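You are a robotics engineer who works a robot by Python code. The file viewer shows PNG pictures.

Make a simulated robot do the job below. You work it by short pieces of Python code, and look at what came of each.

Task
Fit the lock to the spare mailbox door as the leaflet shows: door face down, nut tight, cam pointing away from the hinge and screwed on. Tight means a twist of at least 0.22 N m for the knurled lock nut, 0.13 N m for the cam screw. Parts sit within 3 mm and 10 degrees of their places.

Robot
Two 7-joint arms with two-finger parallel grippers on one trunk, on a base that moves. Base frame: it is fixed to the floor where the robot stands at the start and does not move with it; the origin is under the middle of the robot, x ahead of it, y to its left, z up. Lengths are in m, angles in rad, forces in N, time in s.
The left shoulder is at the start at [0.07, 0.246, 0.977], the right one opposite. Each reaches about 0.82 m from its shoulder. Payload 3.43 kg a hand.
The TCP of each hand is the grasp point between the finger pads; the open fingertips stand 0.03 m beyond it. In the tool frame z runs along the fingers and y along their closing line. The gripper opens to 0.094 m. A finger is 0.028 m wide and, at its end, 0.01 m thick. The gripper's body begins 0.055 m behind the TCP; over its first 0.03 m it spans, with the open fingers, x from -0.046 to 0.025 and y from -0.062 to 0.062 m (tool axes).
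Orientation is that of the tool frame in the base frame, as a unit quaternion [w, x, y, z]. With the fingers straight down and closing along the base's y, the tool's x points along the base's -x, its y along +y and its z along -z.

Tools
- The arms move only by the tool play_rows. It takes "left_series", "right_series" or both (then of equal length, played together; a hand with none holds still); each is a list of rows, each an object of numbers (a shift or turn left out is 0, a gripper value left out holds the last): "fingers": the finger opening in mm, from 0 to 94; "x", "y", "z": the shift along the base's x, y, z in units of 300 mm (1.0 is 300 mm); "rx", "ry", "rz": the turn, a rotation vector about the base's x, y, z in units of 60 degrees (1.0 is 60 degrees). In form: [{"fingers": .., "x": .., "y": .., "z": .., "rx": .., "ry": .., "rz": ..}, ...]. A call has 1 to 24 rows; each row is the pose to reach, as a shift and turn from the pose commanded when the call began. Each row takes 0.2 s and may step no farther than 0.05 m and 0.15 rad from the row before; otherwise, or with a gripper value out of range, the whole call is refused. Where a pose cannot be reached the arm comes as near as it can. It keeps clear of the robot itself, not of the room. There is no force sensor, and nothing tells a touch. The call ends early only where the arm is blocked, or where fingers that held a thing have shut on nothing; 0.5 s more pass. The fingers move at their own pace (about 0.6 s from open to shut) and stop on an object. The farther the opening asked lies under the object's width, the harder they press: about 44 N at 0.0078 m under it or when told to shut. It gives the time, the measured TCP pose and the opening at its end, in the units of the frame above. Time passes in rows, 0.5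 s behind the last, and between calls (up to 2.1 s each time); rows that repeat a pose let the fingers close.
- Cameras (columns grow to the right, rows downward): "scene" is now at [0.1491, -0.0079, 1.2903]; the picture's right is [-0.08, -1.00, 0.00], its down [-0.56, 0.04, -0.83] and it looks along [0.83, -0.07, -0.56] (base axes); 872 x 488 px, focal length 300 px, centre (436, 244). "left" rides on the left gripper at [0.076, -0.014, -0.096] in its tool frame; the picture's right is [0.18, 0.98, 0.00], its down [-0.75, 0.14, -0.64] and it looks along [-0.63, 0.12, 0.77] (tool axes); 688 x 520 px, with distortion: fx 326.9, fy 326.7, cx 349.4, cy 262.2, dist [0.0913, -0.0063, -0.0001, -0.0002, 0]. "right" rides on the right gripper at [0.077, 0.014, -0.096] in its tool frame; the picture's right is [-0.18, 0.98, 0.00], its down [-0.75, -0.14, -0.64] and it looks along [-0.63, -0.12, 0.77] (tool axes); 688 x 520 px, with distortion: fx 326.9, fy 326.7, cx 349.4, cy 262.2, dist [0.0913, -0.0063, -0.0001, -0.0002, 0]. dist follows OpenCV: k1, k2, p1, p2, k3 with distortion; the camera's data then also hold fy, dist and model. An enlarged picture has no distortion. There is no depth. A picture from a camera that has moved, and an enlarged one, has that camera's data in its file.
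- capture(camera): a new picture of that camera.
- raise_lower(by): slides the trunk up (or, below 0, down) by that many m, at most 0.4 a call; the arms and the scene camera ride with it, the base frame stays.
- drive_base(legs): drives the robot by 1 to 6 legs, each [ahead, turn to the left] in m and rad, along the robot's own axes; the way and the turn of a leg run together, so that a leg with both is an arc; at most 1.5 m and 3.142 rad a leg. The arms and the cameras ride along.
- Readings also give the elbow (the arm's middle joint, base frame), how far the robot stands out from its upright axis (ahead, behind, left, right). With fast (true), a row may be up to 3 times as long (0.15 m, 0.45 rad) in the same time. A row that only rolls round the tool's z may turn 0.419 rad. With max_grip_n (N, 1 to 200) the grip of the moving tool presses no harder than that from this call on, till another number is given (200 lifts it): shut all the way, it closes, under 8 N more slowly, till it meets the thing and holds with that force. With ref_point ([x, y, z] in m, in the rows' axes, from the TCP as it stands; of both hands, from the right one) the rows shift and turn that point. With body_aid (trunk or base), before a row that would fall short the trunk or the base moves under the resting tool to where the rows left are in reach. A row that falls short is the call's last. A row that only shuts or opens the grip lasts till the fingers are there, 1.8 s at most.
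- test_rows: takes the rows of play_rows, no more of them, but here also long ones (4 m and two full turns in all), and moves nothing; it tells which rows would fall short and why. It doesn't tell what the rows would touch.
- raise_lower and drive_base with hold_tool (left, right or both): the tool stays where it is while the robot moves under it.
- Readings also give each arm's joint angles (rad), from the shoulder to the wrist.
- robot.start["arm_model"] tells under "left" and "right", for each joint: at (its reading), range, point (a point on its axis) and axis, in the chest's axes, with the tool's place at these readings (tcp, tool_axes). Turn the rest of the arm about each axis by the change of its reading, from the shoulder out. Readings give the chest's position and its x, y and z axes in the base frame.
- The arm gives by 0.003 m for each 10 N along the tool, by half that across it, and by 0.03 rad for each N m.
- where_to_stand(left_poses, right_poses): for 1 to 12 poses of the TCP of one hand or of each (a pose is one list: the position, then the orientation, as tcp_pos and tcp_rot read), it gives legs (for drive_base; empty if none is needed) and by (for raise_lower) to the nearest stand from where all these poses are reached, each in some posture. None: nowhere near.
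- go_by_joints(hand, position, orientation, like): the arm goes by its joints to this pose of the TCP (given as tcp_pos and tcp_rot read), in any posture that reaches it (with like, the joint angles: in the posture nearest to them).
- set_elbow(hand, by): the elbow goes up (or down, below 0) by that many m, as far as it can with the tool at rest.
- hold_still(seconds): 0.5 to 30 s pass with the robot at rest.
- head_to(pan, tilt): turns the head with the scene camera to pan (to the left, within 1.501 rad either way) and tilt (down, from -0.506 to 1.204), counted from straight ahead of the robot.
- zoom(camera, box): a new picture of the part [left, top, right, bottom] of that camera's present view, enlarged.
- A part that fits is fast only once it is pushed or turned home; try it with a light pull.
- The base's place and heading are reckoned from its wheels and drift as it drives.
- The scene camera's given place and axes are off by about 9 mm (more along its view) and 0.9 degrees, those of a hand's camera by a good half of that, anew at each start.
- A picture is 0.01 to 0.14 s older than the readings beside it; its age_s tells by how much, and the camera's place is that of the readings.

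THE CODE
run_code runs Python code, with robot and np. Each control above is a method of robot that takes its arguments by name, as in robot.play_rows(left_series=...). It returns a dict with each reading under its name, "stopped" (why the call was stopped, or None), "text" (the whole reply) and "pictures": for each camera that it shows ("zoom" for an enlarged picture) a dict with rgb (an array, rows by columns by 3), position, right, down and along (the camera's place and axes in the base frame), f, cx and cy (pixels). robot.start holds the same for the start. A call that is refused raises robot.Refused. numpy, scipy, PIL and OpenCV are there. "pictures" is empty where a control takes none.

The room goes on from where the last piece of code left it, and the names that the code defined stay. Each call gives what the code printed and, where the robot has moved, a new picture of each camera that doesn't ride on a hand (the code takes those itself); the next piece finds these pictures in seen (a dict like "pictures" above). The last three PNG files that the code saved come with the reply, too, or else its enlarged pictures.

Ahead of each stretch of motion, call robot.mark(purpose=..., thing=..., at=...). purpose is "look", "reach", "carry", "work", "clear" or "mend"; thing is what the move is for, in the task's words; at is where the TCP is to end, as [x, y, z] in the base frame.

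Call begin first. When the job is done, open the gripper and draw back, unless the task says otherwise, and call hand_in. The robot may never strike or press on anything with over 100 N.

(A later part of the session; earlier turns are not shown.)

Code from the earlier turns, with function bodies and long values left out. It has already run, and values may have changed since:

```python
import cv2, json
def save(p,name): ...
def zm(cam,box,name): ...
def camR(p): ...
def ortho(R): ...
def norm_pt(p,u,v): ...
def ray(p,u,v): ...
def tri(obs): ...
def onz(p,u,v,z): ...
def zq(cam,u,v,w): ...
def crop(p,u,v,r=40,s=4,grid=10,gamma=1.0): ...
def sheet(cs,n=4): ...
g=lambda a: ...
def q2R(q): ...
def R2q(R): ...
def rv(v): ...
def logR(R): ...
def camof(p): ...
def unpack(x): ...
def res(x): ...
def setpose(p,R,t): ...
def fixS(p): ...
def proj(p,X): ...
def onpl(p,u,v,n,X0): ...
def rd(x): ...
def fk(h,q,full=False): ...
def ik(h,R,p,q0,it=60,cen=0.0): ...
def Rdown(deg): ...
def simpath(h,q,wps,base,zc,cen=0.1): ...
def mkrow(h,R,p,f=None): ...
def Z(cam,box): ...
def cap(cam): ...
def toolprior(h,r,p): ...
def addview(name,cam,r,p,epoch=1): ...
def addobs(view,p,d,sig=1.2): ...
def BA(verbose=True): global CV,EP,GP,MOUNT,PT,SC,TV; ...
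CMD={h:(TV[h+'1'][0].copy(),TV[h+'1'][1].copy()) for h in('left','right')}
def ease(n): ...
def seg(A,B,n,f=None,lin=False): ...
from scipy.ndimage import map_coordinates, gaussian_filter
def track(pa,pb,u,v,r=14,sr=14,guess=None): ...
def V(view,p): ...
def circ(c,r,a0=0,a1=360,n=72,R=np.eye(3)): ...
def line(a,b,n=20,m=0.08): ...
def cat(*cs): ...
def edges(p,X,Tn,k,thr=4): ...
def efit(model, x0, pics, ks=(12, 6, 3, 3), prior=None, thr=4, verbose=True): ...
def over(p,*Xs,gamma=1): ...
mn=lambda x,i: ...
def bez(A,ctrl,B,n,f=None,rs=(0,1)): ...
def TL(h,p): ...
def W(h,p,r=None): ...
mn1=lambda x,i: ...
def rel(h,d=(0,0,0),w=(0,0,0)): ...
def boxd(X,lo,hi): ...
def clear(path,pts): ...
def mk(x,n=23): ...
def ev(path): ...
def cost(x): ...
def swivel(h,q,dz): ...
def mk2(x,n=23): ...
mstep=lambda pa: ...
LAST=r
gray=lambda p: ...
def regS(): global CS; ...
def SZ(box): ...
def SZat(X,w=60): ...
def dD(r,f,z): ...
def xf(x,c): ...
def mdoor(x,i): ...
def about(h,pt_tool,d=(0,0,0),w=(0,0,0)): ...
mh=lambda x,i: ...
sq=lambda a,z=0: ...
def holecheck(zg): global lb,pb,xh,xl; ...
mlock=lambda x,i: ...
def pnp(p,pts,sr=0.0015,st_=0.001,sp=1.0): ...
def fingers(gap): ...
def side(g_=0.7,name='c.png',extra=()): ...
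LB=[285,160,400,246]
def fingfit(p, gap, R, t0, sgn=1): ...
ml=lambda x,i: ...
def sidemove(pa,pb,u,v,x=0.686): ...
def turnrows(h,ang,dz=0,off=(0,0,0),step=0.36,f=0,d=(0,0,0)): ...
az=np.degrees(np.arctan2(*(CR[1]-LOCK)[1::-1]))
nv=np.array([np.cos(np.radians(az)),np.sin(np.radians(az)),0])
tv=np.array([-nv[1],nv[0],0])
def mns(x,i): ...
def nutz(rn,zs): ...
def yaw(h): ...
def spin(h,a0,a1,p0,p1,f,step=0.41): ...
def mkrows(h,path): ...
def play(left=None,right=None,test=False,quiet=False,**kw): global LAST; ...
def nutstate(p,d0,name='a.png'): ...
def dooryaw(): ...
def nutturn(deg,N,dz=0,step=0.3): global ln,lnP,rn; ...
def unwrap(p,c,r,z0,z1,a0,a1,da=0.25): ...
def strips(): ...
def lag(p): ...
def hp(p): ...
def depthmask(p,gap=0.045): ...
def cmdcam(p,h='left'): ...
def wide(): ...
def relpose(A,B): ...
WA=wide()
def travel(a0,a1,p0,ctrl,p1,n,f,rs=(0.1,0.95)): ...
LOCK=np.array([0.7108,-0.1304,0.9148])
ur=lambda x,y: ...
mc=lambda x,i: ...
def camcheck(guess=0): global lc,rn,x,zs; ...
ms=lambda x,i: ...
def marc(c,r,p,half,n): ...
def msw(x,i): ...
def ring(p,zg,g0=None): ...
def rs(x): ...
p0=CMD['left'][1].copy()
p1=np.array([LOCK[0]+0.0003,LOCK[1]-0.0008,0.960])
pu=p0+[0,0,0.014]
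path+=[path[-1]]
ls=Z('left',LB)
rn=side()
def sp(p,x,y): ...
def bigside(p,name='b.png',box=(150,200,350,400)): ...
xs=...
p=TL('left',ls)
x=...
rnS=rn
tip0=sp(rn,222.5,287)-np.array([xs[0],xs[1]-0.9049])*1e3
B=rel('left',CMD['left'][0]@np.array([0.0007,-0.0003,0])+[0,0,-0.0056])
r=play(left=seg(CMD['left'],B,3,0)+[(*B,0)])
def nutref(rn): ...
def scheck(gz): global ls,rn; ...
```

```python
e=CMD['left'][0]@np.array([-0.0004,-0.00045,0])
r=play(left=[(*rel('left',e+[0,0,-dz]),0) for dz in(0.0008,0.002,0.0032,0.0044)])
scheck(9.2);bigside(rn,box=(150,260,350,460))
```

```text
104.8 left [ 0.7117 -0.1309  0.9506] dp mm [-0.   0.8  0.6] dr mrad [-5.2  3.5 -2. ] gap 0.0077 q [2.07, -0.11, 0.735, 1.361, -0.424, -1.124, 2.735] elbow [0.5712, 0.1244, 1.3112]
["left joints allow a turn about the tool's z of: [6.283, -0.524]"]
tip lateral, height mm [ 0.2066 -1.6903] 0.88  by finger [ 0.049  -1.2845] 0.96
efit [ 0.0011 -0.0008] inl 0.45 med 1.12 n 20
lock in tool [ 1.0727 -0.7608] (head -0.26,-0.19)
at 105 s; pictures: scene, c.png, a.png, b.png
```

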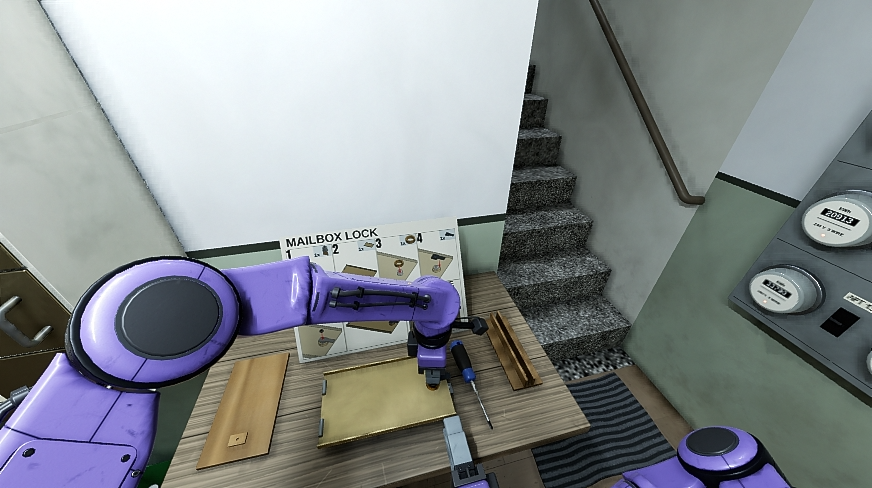

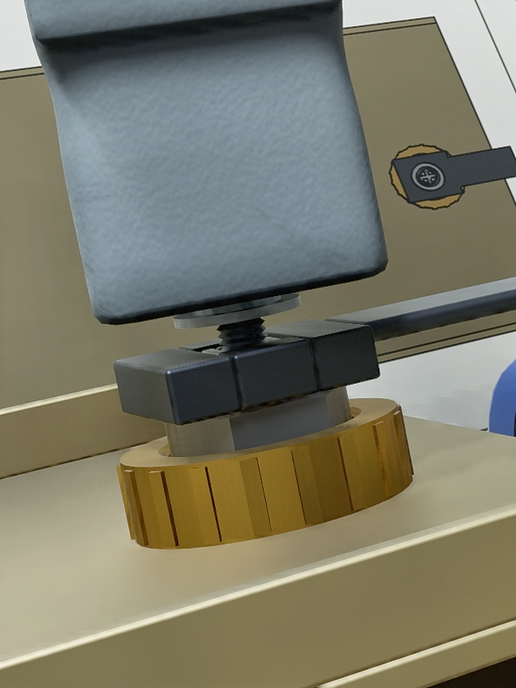

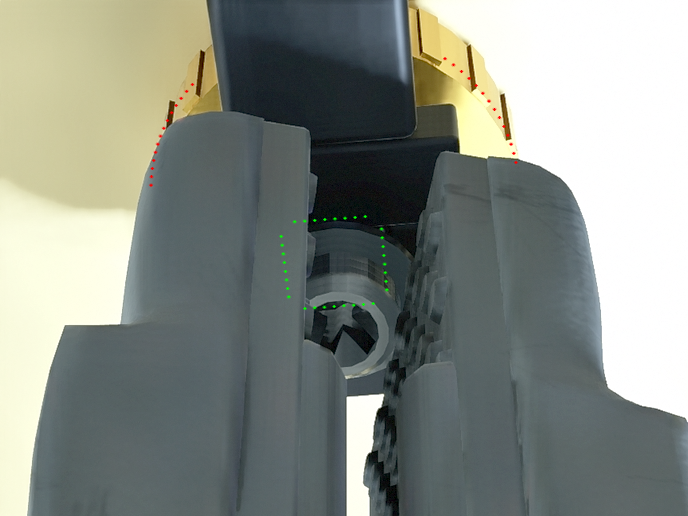

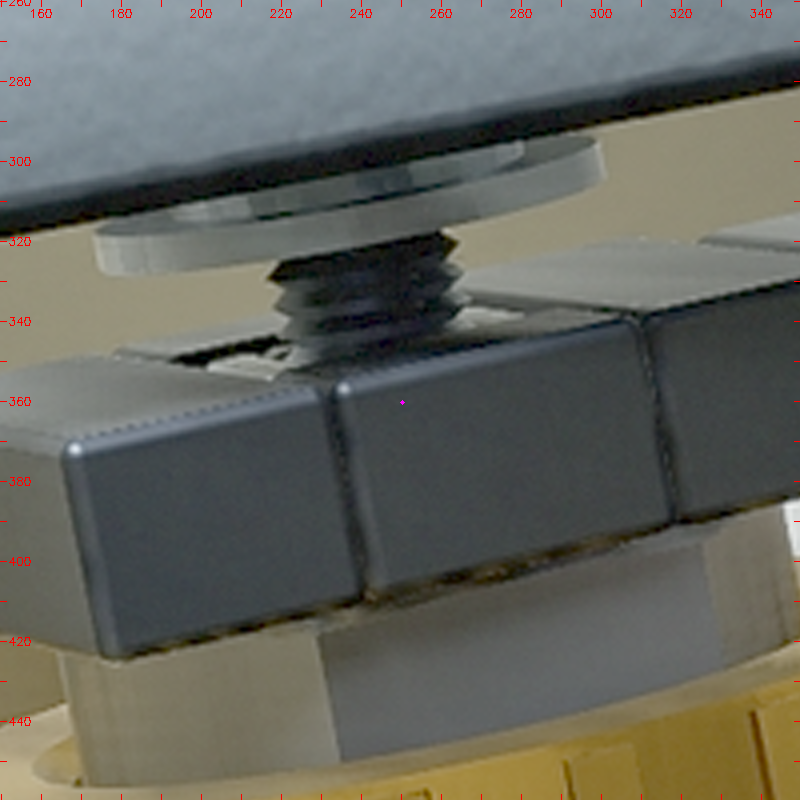

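```python
robot.mark(purpose='work',thing='cam screw',at=[float(LOCK[0]),float(LOCK[1]),0.9465])
SOFF=np.array([-0.0001,-0.0001,0])
C_=CMD['left'];pre=[(*rel('left',(0,0,-dz)),0) for dz in(0.001,0.002)]
CMD['left']=pre[-1][:2];rows=turnrows('left',-np.radians(92),-0.0003,SOFF,step=0.33,d=(-0.0003,0.0004,0));CMD['left']=C_
r=play(left=pre+rows)
rn=side();ls=Z('left',LB);save(g(ls['rgb']),'a.png');bigside(rn,box=(150,240,350,440));print(nutref(rn),CMD['left'][1])
```

```text
106.9 left [ 0.7104 -0.1297  0.9489] dp mm [-1.1  1.4  1.2] dr mrad [ 1.7 -2.3  7.8] gap 0.0077 q [1.864, 0.058, 1.028, 1.361, -0.757, -1.361, 1.388] elbow [0.5974, 0.1609, 1.2639]
["left joints allow a turn about the tool's z of: [4.712, -2.094]"]
[ 0.0411 -0.2178] [ 0.7115 -0.1311  0.9477]
at 107 s; pictures: scene, c.png, a.png, b.png
```

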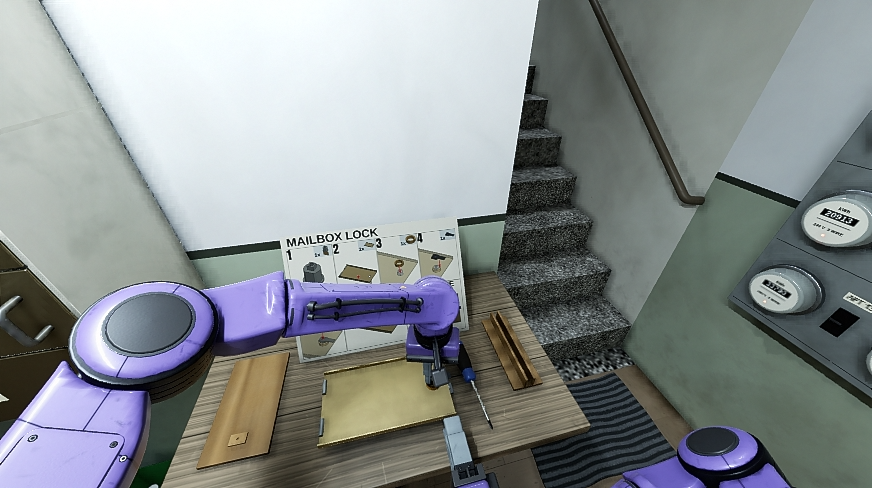

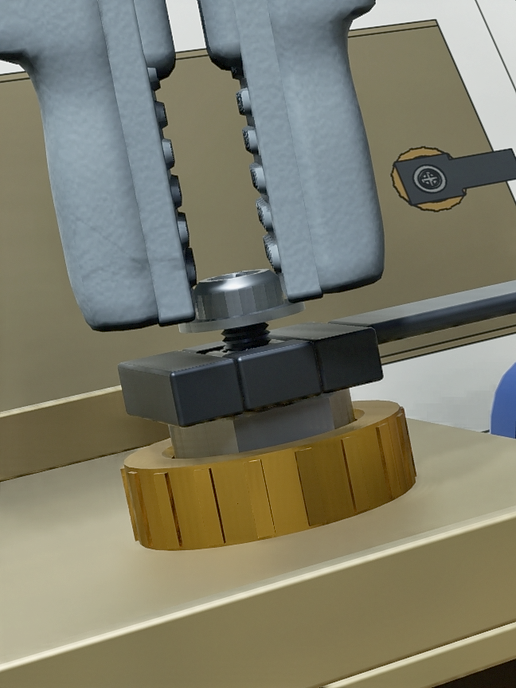

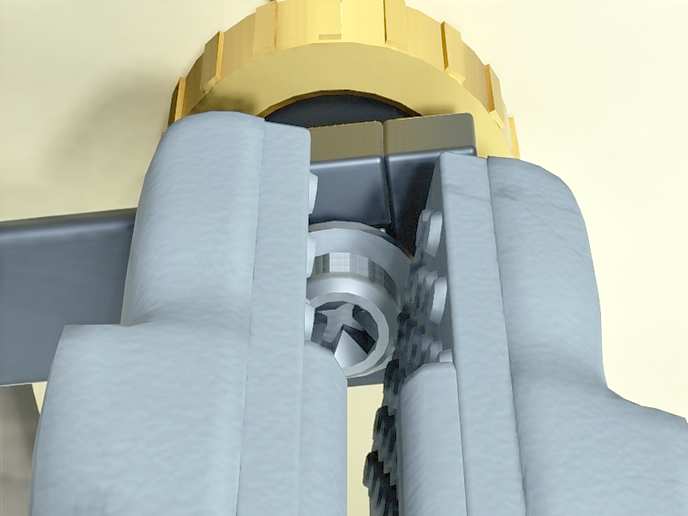

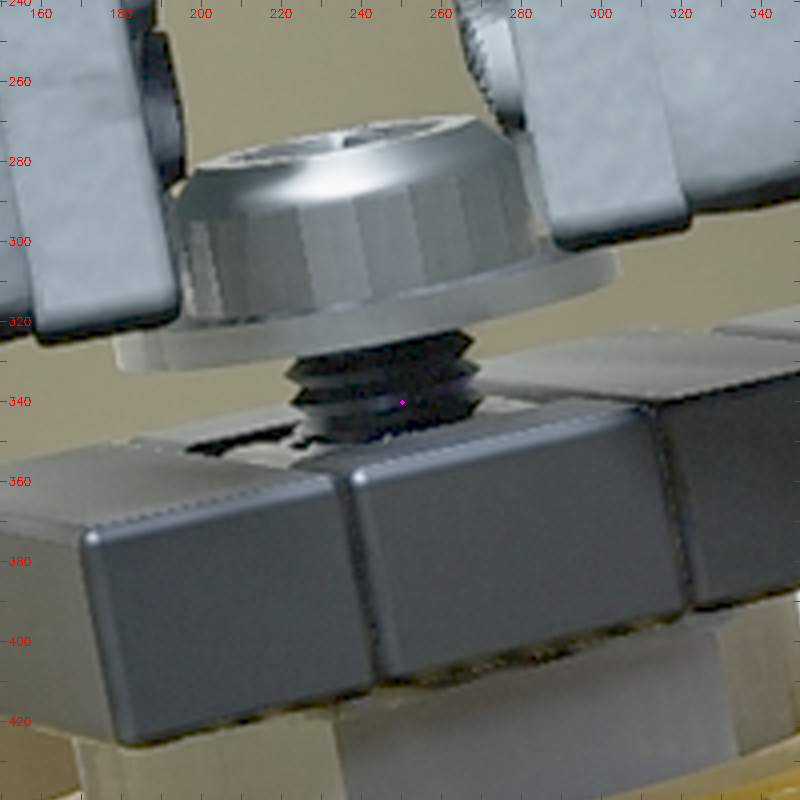

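```python
def washer(rn,g0,name='b.png'):
    ref=nutref(rn);c=LOCK+tv*ref[0]*1e-3+[0,0,ref[1]*1e-3]
    m=lambda x,i:cat(circ(c+tv*x[0]+[0,0,x[1]],0.0065,az-85,az+85,40),line(c+tv*(x[0]+0.0065)+[0,0,x[1]],c+tv*(x[0]+0.0065)+[0,0,x[1]+0.001],4,0.25),line(c+tv*(x[0]-0.0065)+[0,0,x[1]],c+tv*(x[0]-0.0065)+[0,0,x[1]+0.001],4,0.25))
    q=dict(rn);q['rgb']=g(rn['rgb']);q.pop('_s',None)
    x=efit(m,[0,g0*1e-3],[q],ks=(4,3,2),verbose=False,thr=2);print('washer lateral %.2f, height over cam %.2f mm'%tuple(x*1e3))
    im=crop(np.ascontiguousarray(np.rot90(q['rgb'])),250,340,100,4)
    for u,v in proj(rn,m(x,0)[0])[::2]: cv2.circle(im,(int((v-150)*4+1.5),int((687-u-240)*4+1.5)),1,(255,0,0),-1)
    save(im[:600],name);return x*1e3
washer(rn,3.0)
r=play(left=turnrows('left',-np.radians(245),-0.0003,SOFF,step=0.39))
rn=side();ls=Z('left',LB);save(g(ls['rgb']),'a.png');w=washer(rn,2.6)
```

```text
washer lateral -0.24, height over cam 3.52 mm
109.7 left [ 0.7104 -0.1307  0.949 ] dp mm [-1.1  0.6  1.6] dr mrad [-0.9 -7.1  6.1] gap 0.0077 q [1.379, 0.175, 1.651, 1.365, -1.154, -1.915, -2.604] elbow [0.6055, 0.187, 1.1424]
["left joints allow a turn about the tool's z of: [0.524, -6.283]"]
washer lateral -0.18, height over cam 3.02 mm
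at 110 s; pictures: scene, c.png, a.png, b.png
```

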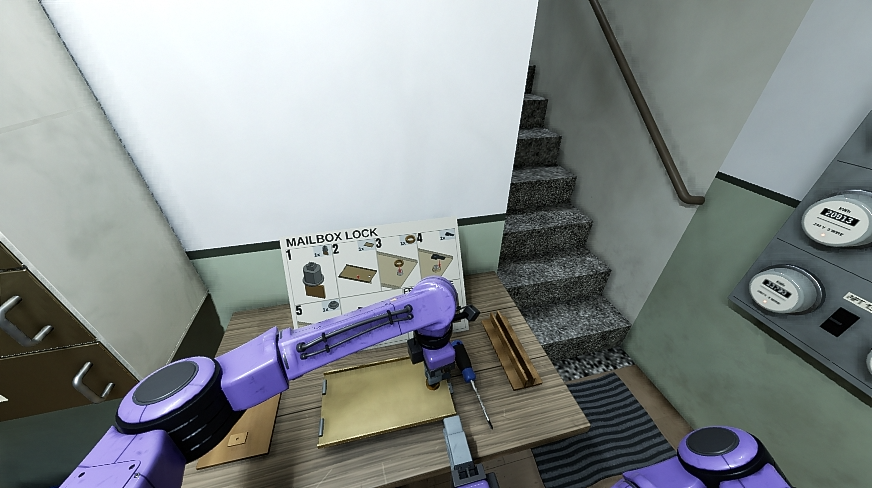

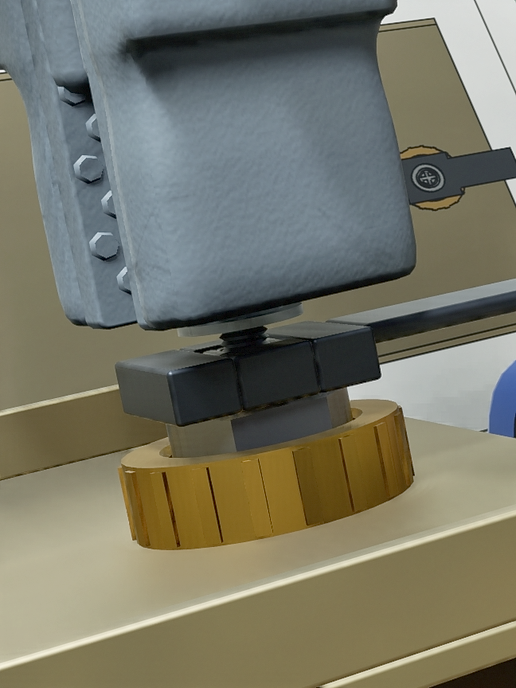

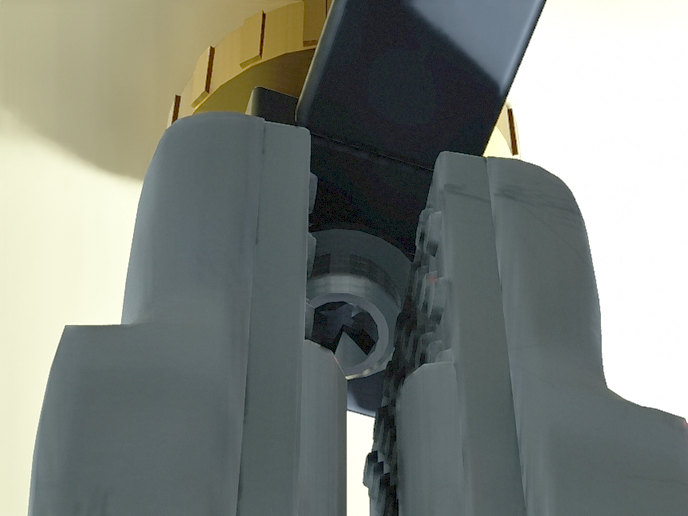

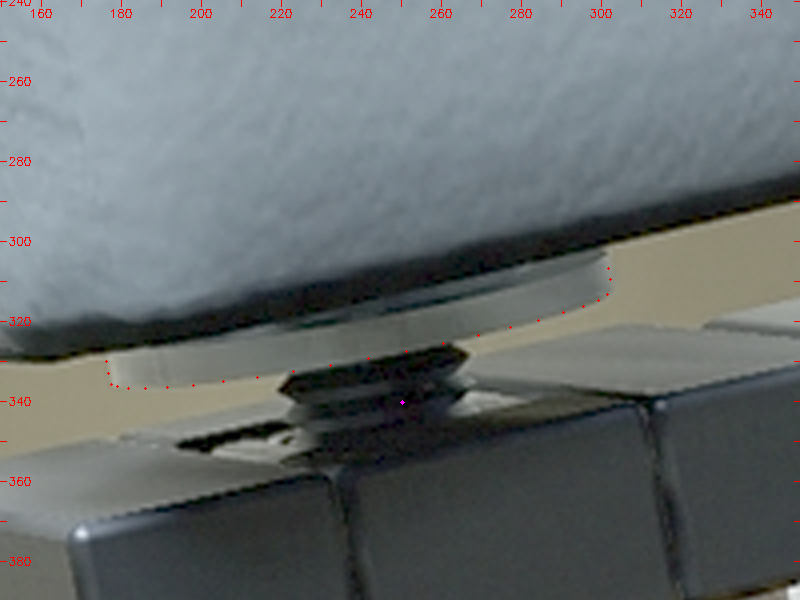

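```python
SX=np.array([0.7115,-0.1313,0])
def fingerh(rn,gap,g0):
    ref=nutref(rn);c=LOCK+[0,0,ref[1]*1e-3]+nv*(gap/2+0.008)
    q=dict(rn);q['rgb']=g(rn['rgb']);q.pop('_s',None)
    best=[]
    for s in(-0.0105,-0.009,0.009,0.0105):
        zz=np.arange(g0-2,g0+2,0.05);uv=proj(q,c+tv*s+zz[:,None]*[0,0,1e-3]);I=map_coordinates(gray(q).astype(float),uv.T[::-1],order=1)
        best.append(zz[np.argmin(np.gradient(gaussian_filter(I,1.5)))])
    print('fingertip height',np.round(best,2));return np.median(best)
fingerh(rnS,0.0077,14.2)
p0=CMD['left'][1].copy()
path=[(CMD['left'][0],p0+[0,0,0.0014],0),(CMD['left'][0],p0+[0,0,0.0014],18)]+spin('left',-82,255,p0+[0,0,0.0016],SX+[0,0,0.9494],18)
r=play(left=path)
rn=side();ls=Z('left',LB);save(g(ls['rgb']),'a.png');w=washer(rn,3.0);fingerh(rn,0.018,4.6);print(ring(ls,0.026)*1e3)
```

```text
fingertip height [15.2 15.2 15.3 15.3]
114.0 left [ 0.7097 -0.1318  0.9483] dp mm [-1.8 -0.5 -1.1] dr mrad [-0.8  4.4  5.2] gap 0.0174 q [2.065, -0.108, 0.74, 1.358, -0.431, -1.131, 2.752] elbow [0.5713, 0.1188, 1.308]
["left joints allow a turn about the tool's z of: [6.283, -0.524]"]
washer lateral -0.73, height over cam 3.05 mm
fingertip height [4.4  4.35 4.45 4.45]
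[-0.7007 -0.0568 26.    ]
at 114 s; pictures: scene, c.png, a.png, b.png
```

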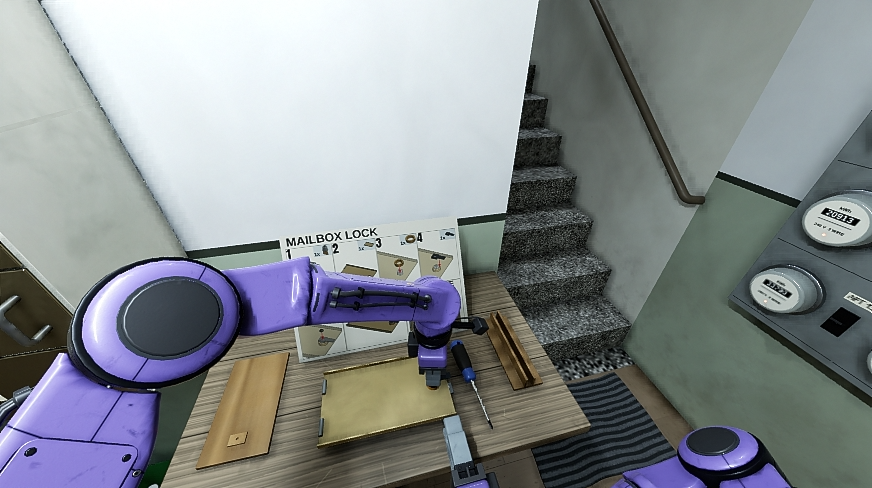

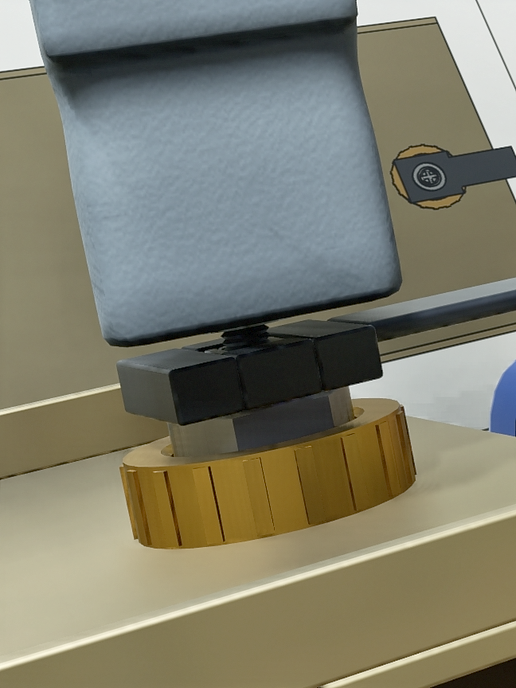

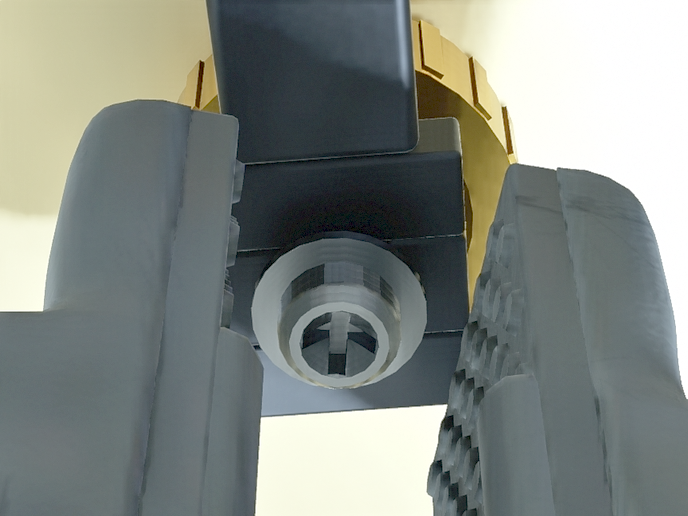

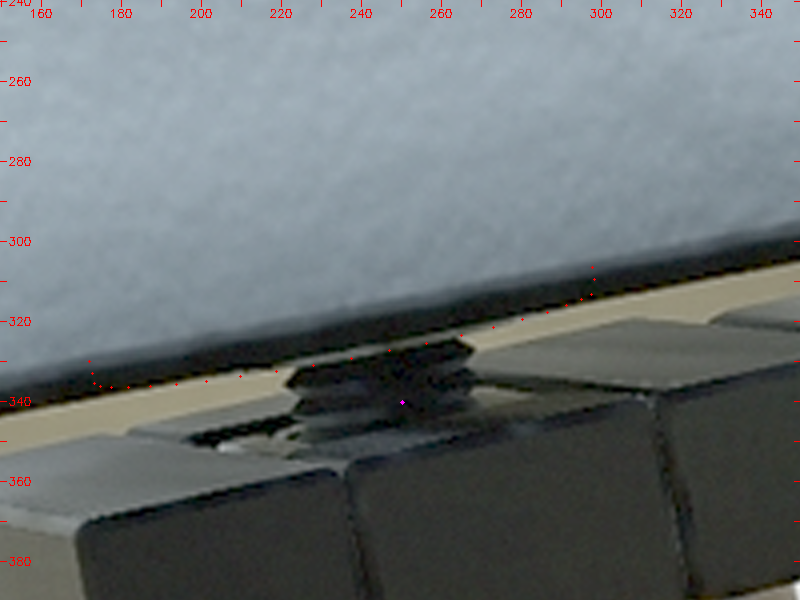

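```python
SX=np.array([0.7115,-0.1311,0])
def stroke(z0,z1,a0=255,a1=-82,N=10):
    return play(left=[(Rdown(a0),SX+[0,0,z0],18),(Rdown(a0),SX+[0,0,z0],0)][(1 if abs(CMD['left'][1][2]-z0)<1e-5 else 0):]+spin('left',a0,a1,SX+[0,0,z0],SX+[0,0,z1],0),max_grip_n=N)
r=stroke(0.9504,0.9482)
rn=side();ls=Z('left',LB);save(g(ls['rgb']),'a.png');w=washer(rn,2.3)
```

```text
119.1 left [ 0.7109 -0.1311  0.9484] dp mm [-0.6  0.   0.2] dr mrad [-4.1 -1.7 -2.4] gap 0.0074 q [1.372, 0.178, 1.66, 1.367, -1.154, -1.922, -2.615] elbow [0.6034, 0.1883, 1.1414]
["left joints allow a turn about the tool's z of: [0.524, -6.283]"]
washer lateral -0.20, height over cam 2.34 mm
at 119 s; pictures: scene, c.png, a.png, b.png
```

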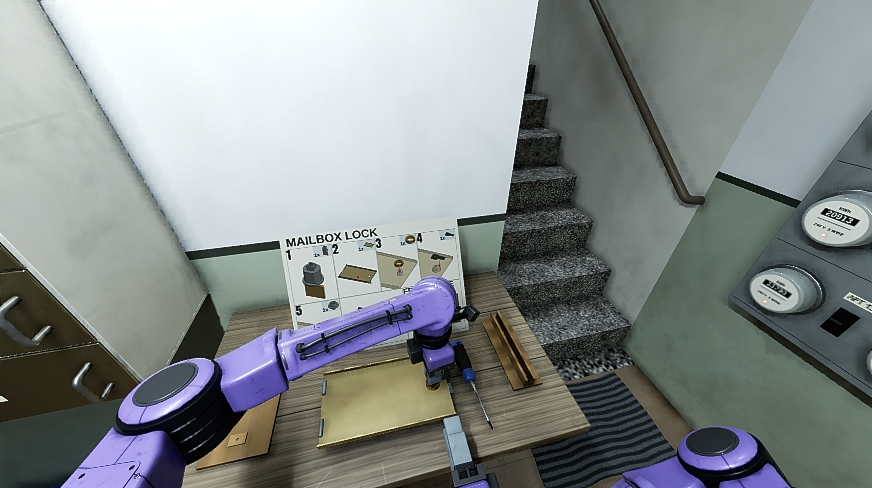

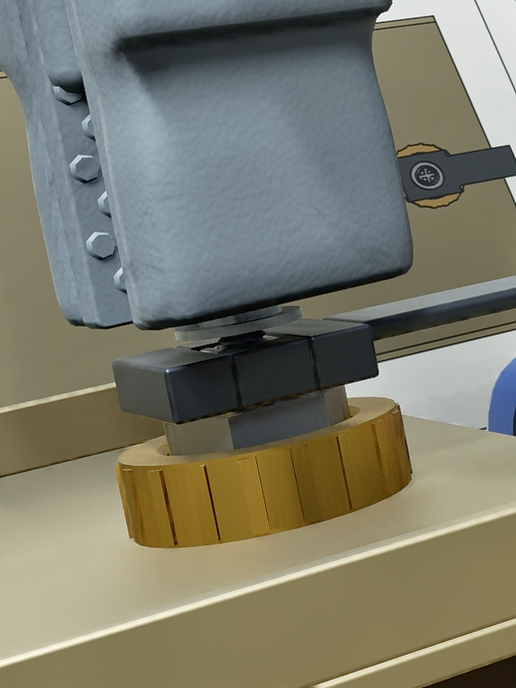

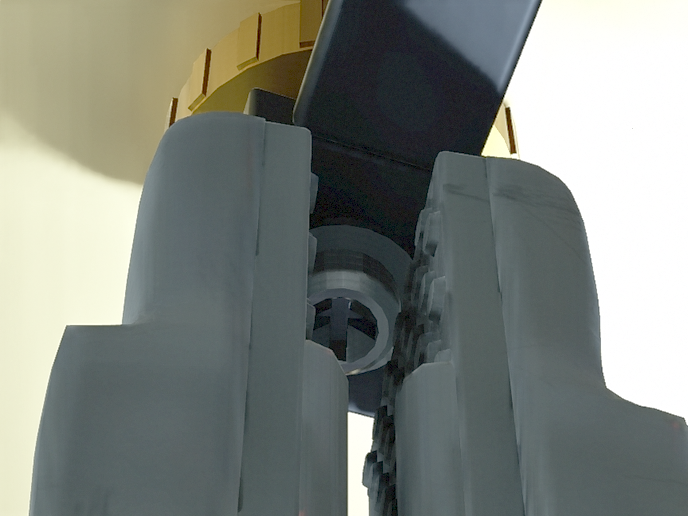

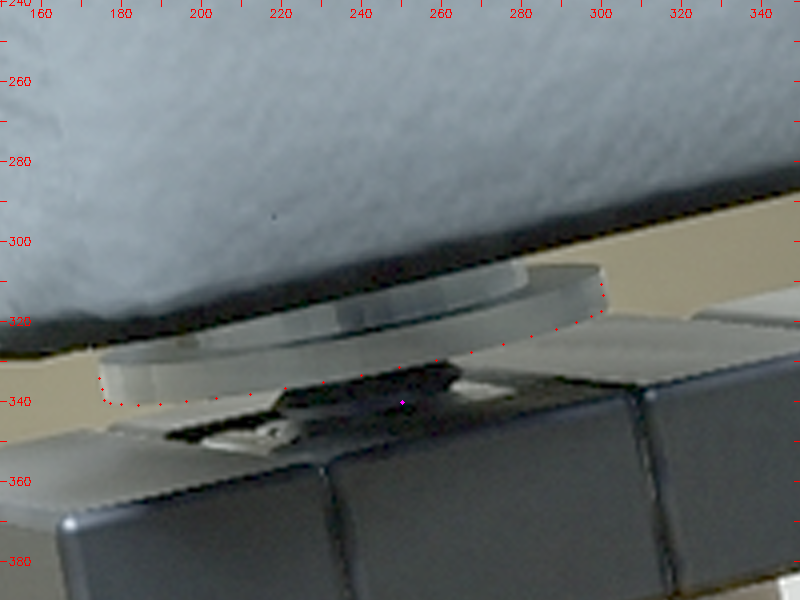

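```python
def rewind(z,a1=255):
    p0=CMD['left'][1].copy();a=yaw('left');return play(left=[(CMD['left'][0],p0,18)]+spin('left',a,a1,p0+[0,0,0.0004],SX+[0,0,z],18))
rewind(0.9494);rn=side(name=None);fh=fingerh(rn,0.018,4.3)
assert 3.9<fh<5.6
stroke(0.9494,0.9473);rn=side(name=None);w=washer(rn,1.6)
assert abs(w[1]-1.6)<0.25
rewind(0.9487);rn=side(name=None);fh=fingerh(rn,0.018,3.6);lsO=Z('left',LB)
assert 3.2<fh<4.9
stroke(0.9487,0.9465);rn=side();w=washer(rn,0.85)
ls=Z('left',LB);save(np.hstack([crop(g(q['rgb']),345,320,90,3) for q in(lsO,ls)]),'a.png')
```

```text
123.2 left [ 0.7098 -0.1304  0.9483] dp mm [-1.7  0.7 -1.1] dr mrad [-1.2  1.6 -2. ] gap 0.0175 q [2.058, -0.099, 0.75, 1.361, -0.449, -1.136, 2.759] elbow [0.5755, 0.1263, 1.3115]
["left joints allow a turn about the tool's z of: [6.283, -0.524]"]
fingertip height [4.85 4.85 4.9  4.9 ]
127.5 left [ 0.71   -0.1297  0.9484] dp mm [-1.5  1.4  1.1] dr mrad [ 0.   0.  -5.2] gap 0.0083 q [1.37, 0.173, 1.66, 1.358, -1.15, -1.927, -2.615] elbow [0.6054, 0.1925, 1.1391]
["left joints allow a turn about the tool's z of: [0.524, -6.283]"]
washer lateral -0.06, height over cam 1.51 mm
131.4 left [ 0.7104 -0.1306  0.9488] dp mm [-1.1  0.5  0.1] dr mrad [-5.6  0.7  0.8] gap 0.0181 q [2.061, -0.098, 0.75, 1.367, -0.454, -1.129, 2.759] elbow [0.5723, 0.1243, 1.3132]
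["left joints allow a turn about the tool's z of: [6.283, -0.524]"]
fingertip height [4.55 4.55 4.65 4.7 ]
135.9 left [ 0.7109 -0.1296  0.9478] dp mm [-0.6  1.5  1.3] dr mrad [-1.1 -4.3 -2.4] gap 0.0076 q [1.37, 0.175, 1.656, 1.361, -1.155, -1.92, -2.616] elbow [0.6075, 0.1864, 1.1411]
["left joints allow a turn about the tool's z of: [0.524, -6.283]"]
washer lateral -0.11, height over cam 0.78 mm
at 136 s; pictures: scene, c.png, b.png, a.png
```

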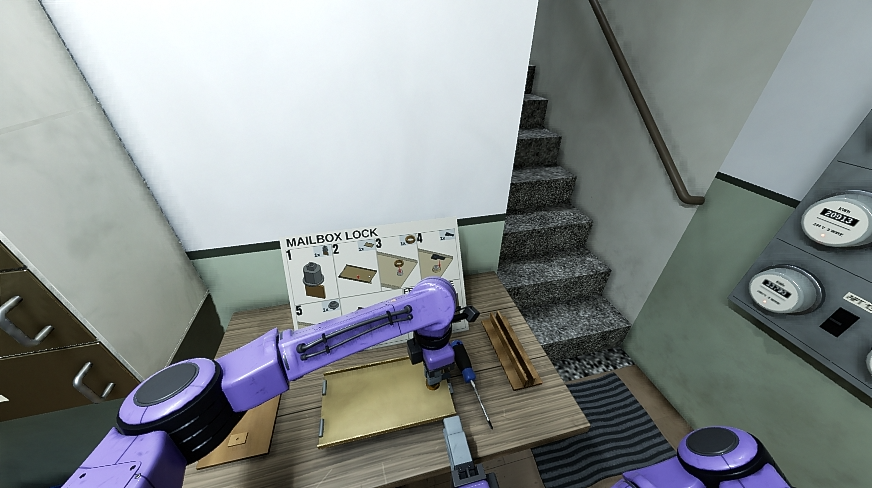

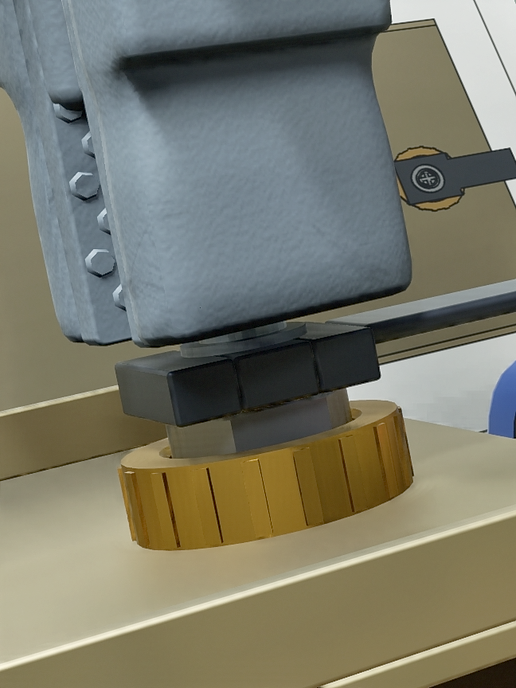

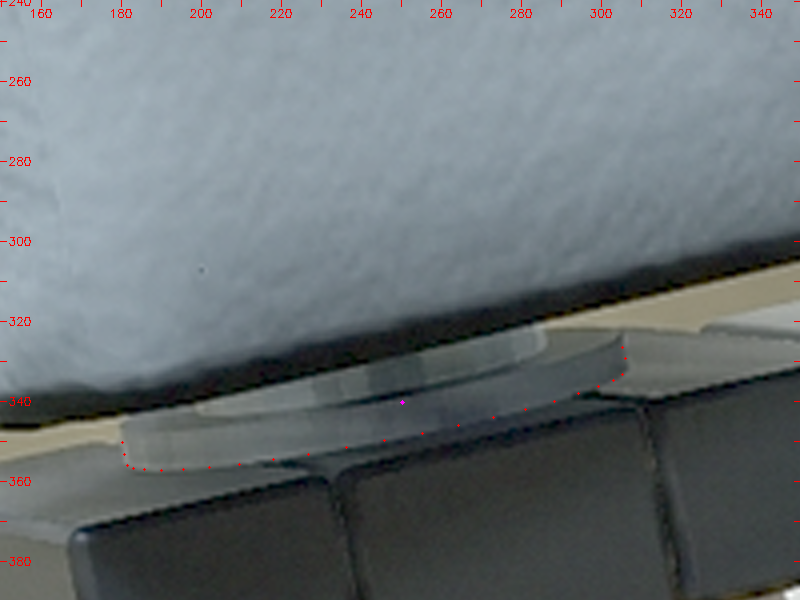

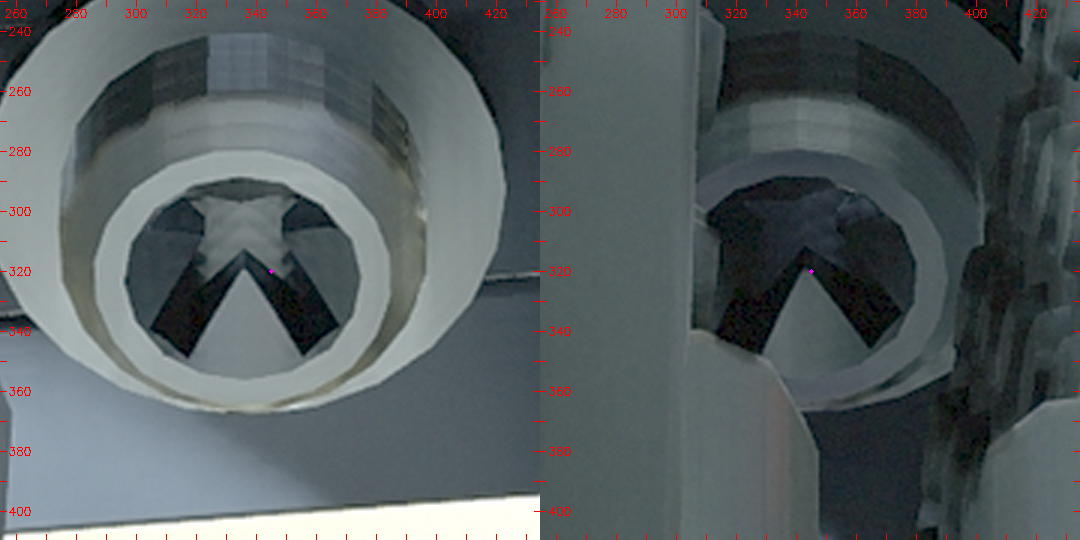

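```python
rewind(0.9471);rn=side(name=None);fh=fingerh(rn,0.018,2.9);lsO=Z('left',LB);print(ring(lsO,0.0262)*1e3)
side();save(g(lsO['rgb']),'a.png')
```

```text
140.0 left [ 0.711  -0.1304  0.9465] dp mm [-0.5  0.7 -0.6] dr mrad [-2.1  6.   5.2] gap 0.0177 q [2.046, -0.091, 0.763, 1.358, -0.466, -1.145, 2.77] elbow [0.5767, 0.1275, 1.3084]
["left joints allow a turn about the tool's z of: [6.283, -0.524]"]
fingertip height [2.95 2.95 2.95 3.05]
[ 0.429  -0.2434 26.2   ]
at 140 s; pictures: scene, c.png, a.png
```

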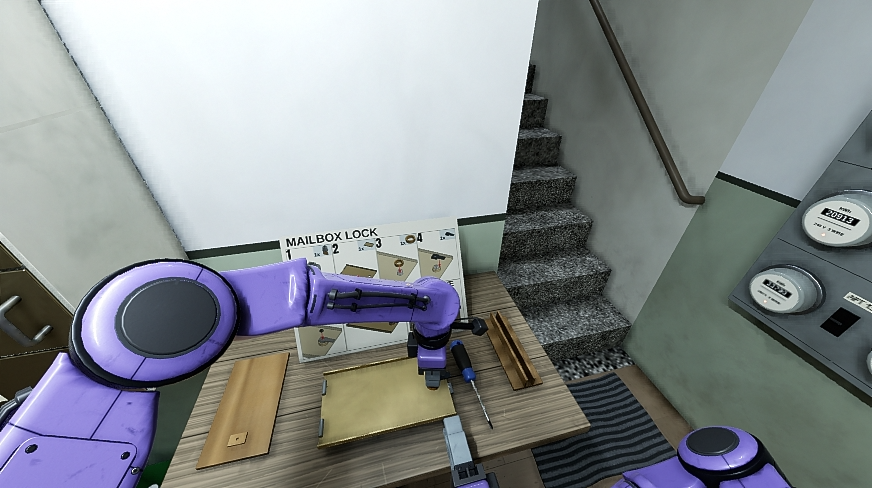

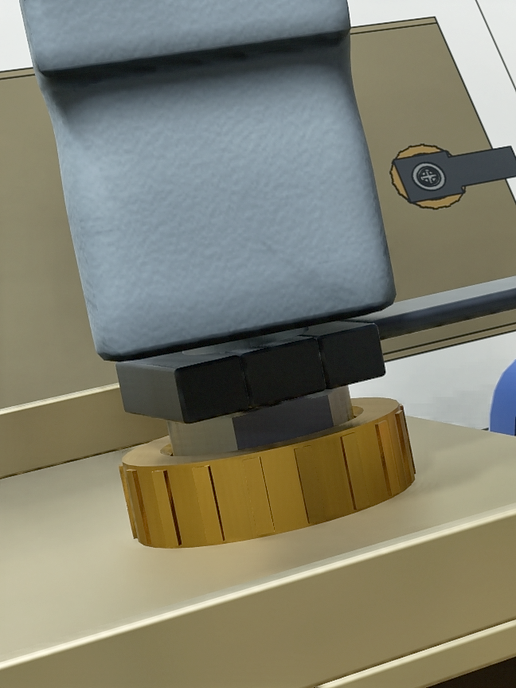

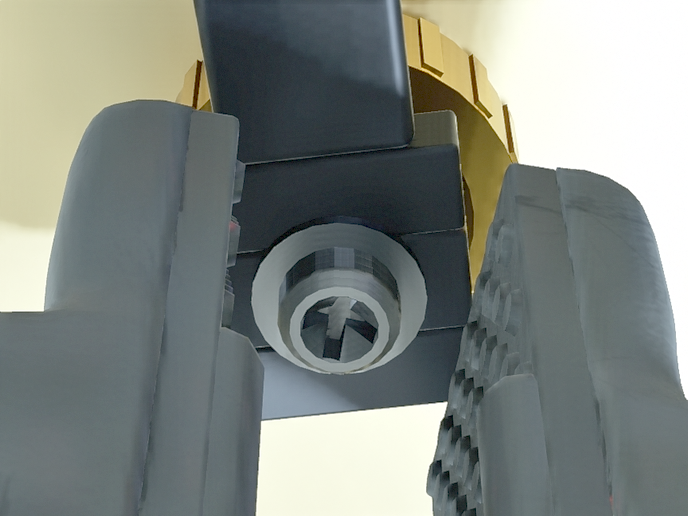

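```python
def top(p,zg=0.0262):
    p=TL('left',p);q=dict(p);q['rgb']=g(p['rgb']);q.pop('_s',None)
    best=None
    for dx in(-1,-0.5,0,0.5,1,1.5):
        m=lambda x,i:cat(circ([x[0],x[1],zg],0.00362,-40,170,30),circ([x[0],x[1],zg],0.00285,-50,170,30))
        x=efit(m,[dx*1e-3,-0.0002],[q],ks=(4,3,2),verbose=False,thr=2);X,Tn=m(x,0);e,n,ok=edges(q,X,Tn,2,2);sc=np.sum(ok&(np.abs(((proj(q,X)-e)*n).sum(1))<0.8))
        if best is None or sc>best[0]: best=(sc,x)
    x=best[1];a=np.linspace(-0.005,0.005,300);Y,X=np.meshgrid(a,-a);P_=np.c_[X.ravel()+x[0],Y.ravel()+x[1],np.full(X.size,zg)]
    uv=proj(q,P_).astype(np.float32).reshape(300,300,2);im=cv2.remap(q['rgb'],uv[...,0],uv[...,1],cv2.INTER_CUBIC)
    im=cv2.normalize(im,None,0,255,cv2.NORM_MINMAX)
    for k in range(0,360,15):
        s_,c_=np.sin(np.radians(k)),np.cos(np.radians(k));cv2.line(im,(int(150+90*s_),int(150-90*c_)),(int(150+(104 if k%45==0 else 96)*s_),int(150-(104 if k%45==0 else 96)*c_)),(255,0,0),1)
    print('head in tool',x*1e3);return im
TOPS=[top(lsO)]
stroke(0.9471,0.9465,255,163);rn=side();w=washer(rn,0.6)
ls=Z('left',LB);TOPS.append(top(ls));save(sheet(TOPS),'a.png')
```

```text
head in tool [ 0.4257 -0.2642]
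142.3 left [ 0.7108 -0.1304  0.9465] dp mm [-0.7  0.7  0. ] dr mrad [4.3 1.4 1.6] gap 0.0079 q [1.829, 0.072, 1.065, 1.356, -0.792, -1.391, 1.405] elbow [0.6004, 0.162, 1.2549]
["left joints allow a turn about the tool's z of: [4.712, -2.094]"]
washer lateral -0.19, height over cam 0.72 mm
head in tool [ 0.6457 -0.1754]
at 142 s; pictures: scene, c.png, b.png, a.png
```

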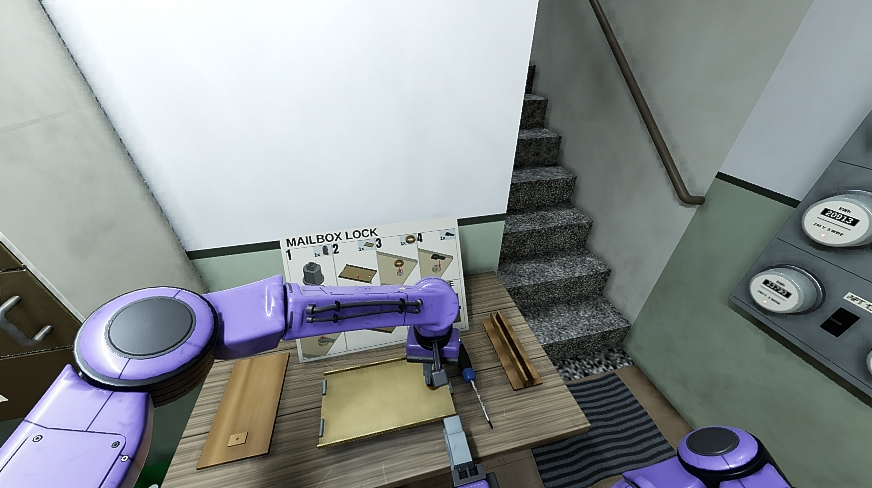

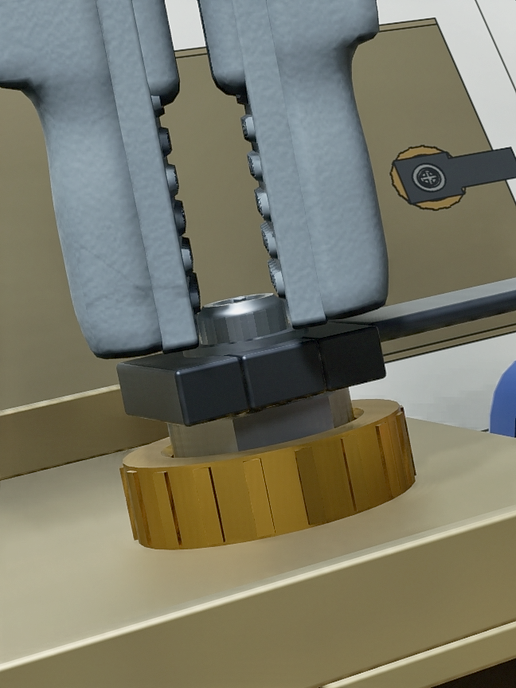

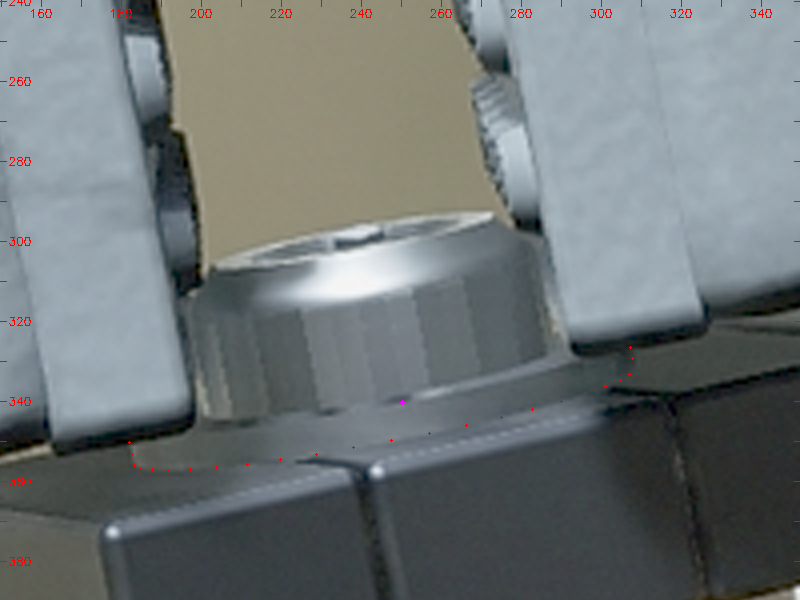

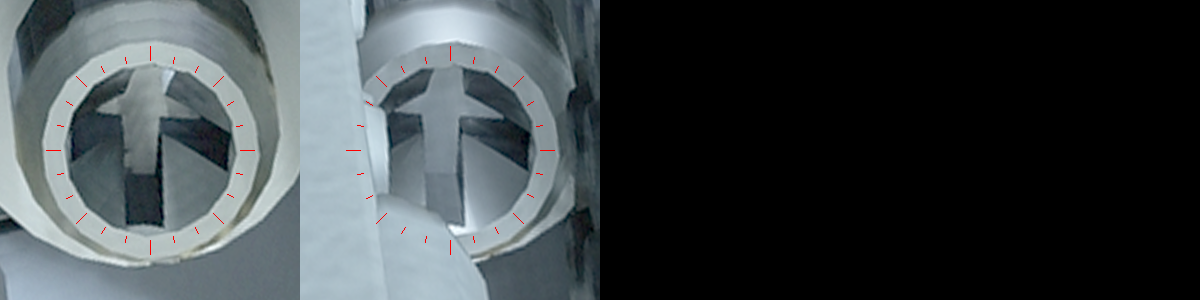

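```python
def scrturn(deg,N=200,step=0.16):
    global rn,ls,WA
    a=yaw('left');p=CMD['left'][1].copy()
    play(left=[(Rdown(a),p,0)]+spin('left',a,a-deg,p,p,0,step)+[(Rdown(a-deg),p,0)],max_grip_n=N)
    rn=side();washer(rn,0.7);ls=Z('left',LB);TOPS.append(top(ls));save(sheet(TOPS),'a.png');lag(cap('left'));WA=wide()
scrturn(35)
```

```text
143.9 left [ 0.7108 -0.1303  0.9465] dp mm [-0.7  0.8  0. ] dr mrad [ 3.6 -1.8  0.8] gap 0.0074 q [1.765, 0.105, 1.155, 1.36, -0.862, -1.47, 0.846] elbow [0.6043, 0.1715, 1.2359]
["left joints allow a turn about the tool's z of: [4.189, -2.618]"]
washer lateral -0.12, height over cam 0.73 mm
head in tool [ 0.6549 -0.1835]
lag mrad [ 0.8477 -0.0875  1.1369] mean [ 3.714  -1.1213  0.6324]
at 144 s; pictures: scene, c.png, b.png, a.png
```

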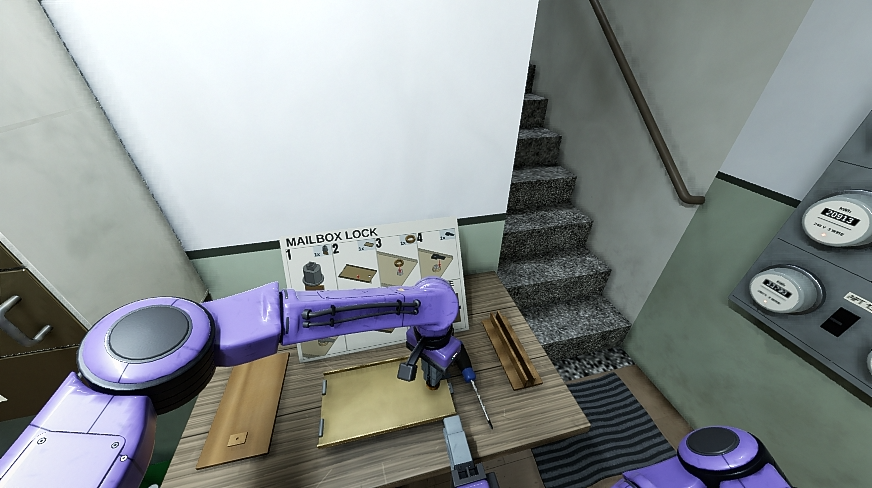

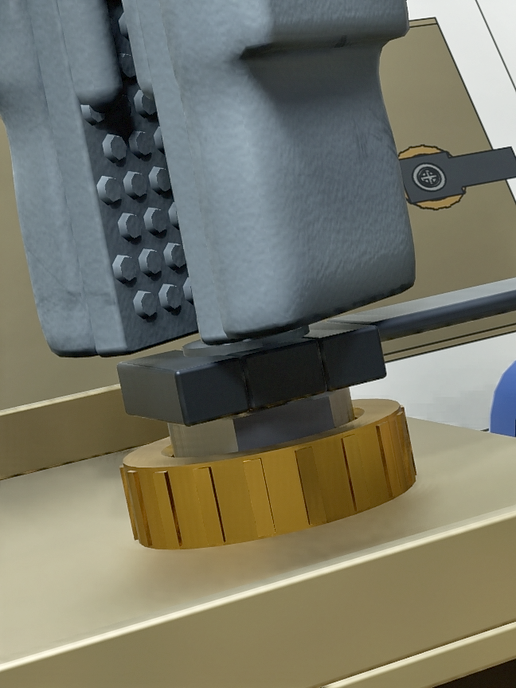

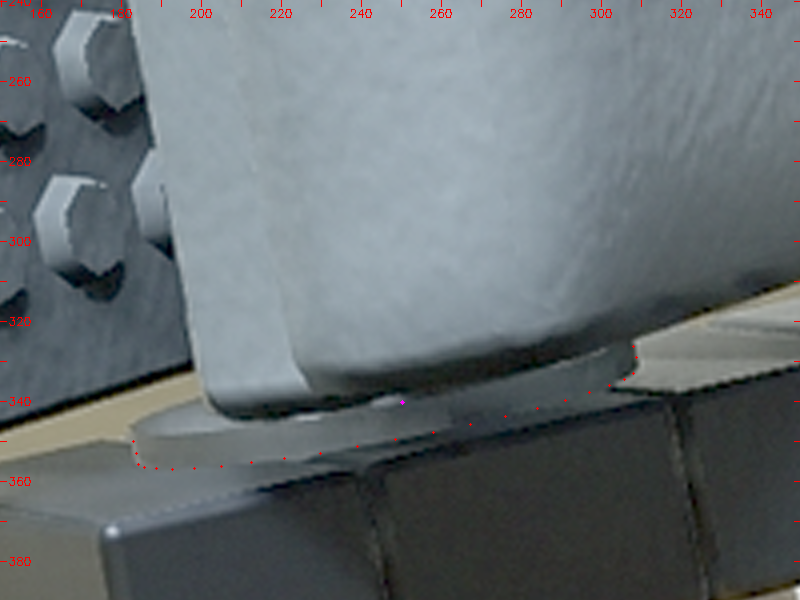

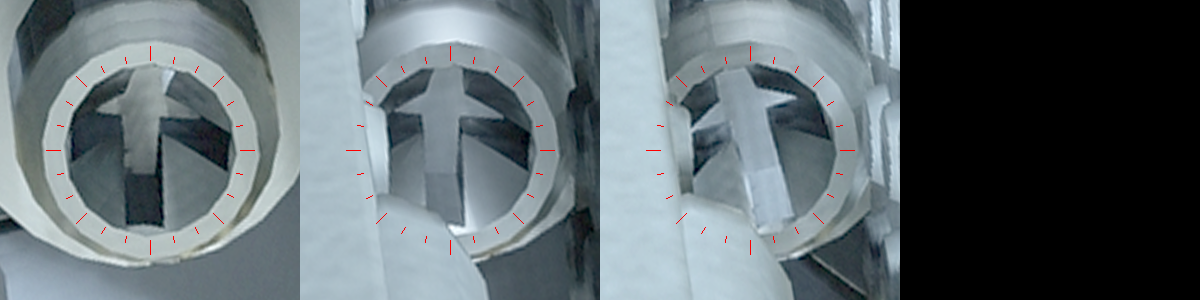

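```python
qA=LAST['left_joint angles']
r=play(left=[(*CMD['left'],18)])
WB=wide();xsb=relpose(WA,WB);lag(cap('left'));print('twist at rest N m',-xsb[2]/0.03)
rn=side();ls=Z('left',LB);TOPS.append(top(ls));save(sheet(TOPS),'a.png');save(np.hstack([WB[0]['rgb'],WB[1]['rgb']]),'b.png')
```

```text
144.4 left [ 0.7098 -0.1298  0.9448] dp mm [-1.7  1.3 -1.7] dr mrad [ 3.6 -1.8  0.8] gap 0.0186 q [1.763, 0.105, 1.154, 1.358, -0.864, -1.468, 0.845] elbow [0.6043, 0.1715, 1.2359]
["left joints allow a turn about the tool's z of: [4.189, -2.618]"]
hand moved: rot mrad [ 0.6587  0.1053 -2.2232] shift mm [ 0.0654 -0.1804 -1.4173] n 31515 res 0.0039
lag mrad [0.8477 1.2555 0.5252] mean [ 2.8458 -1.5395  0.8761]
twist at rest N m 0.07410675313815082
head in tool [-0.081   0.0258]
at 144 s; pictures: scene, c.png, a.png, b.png
```

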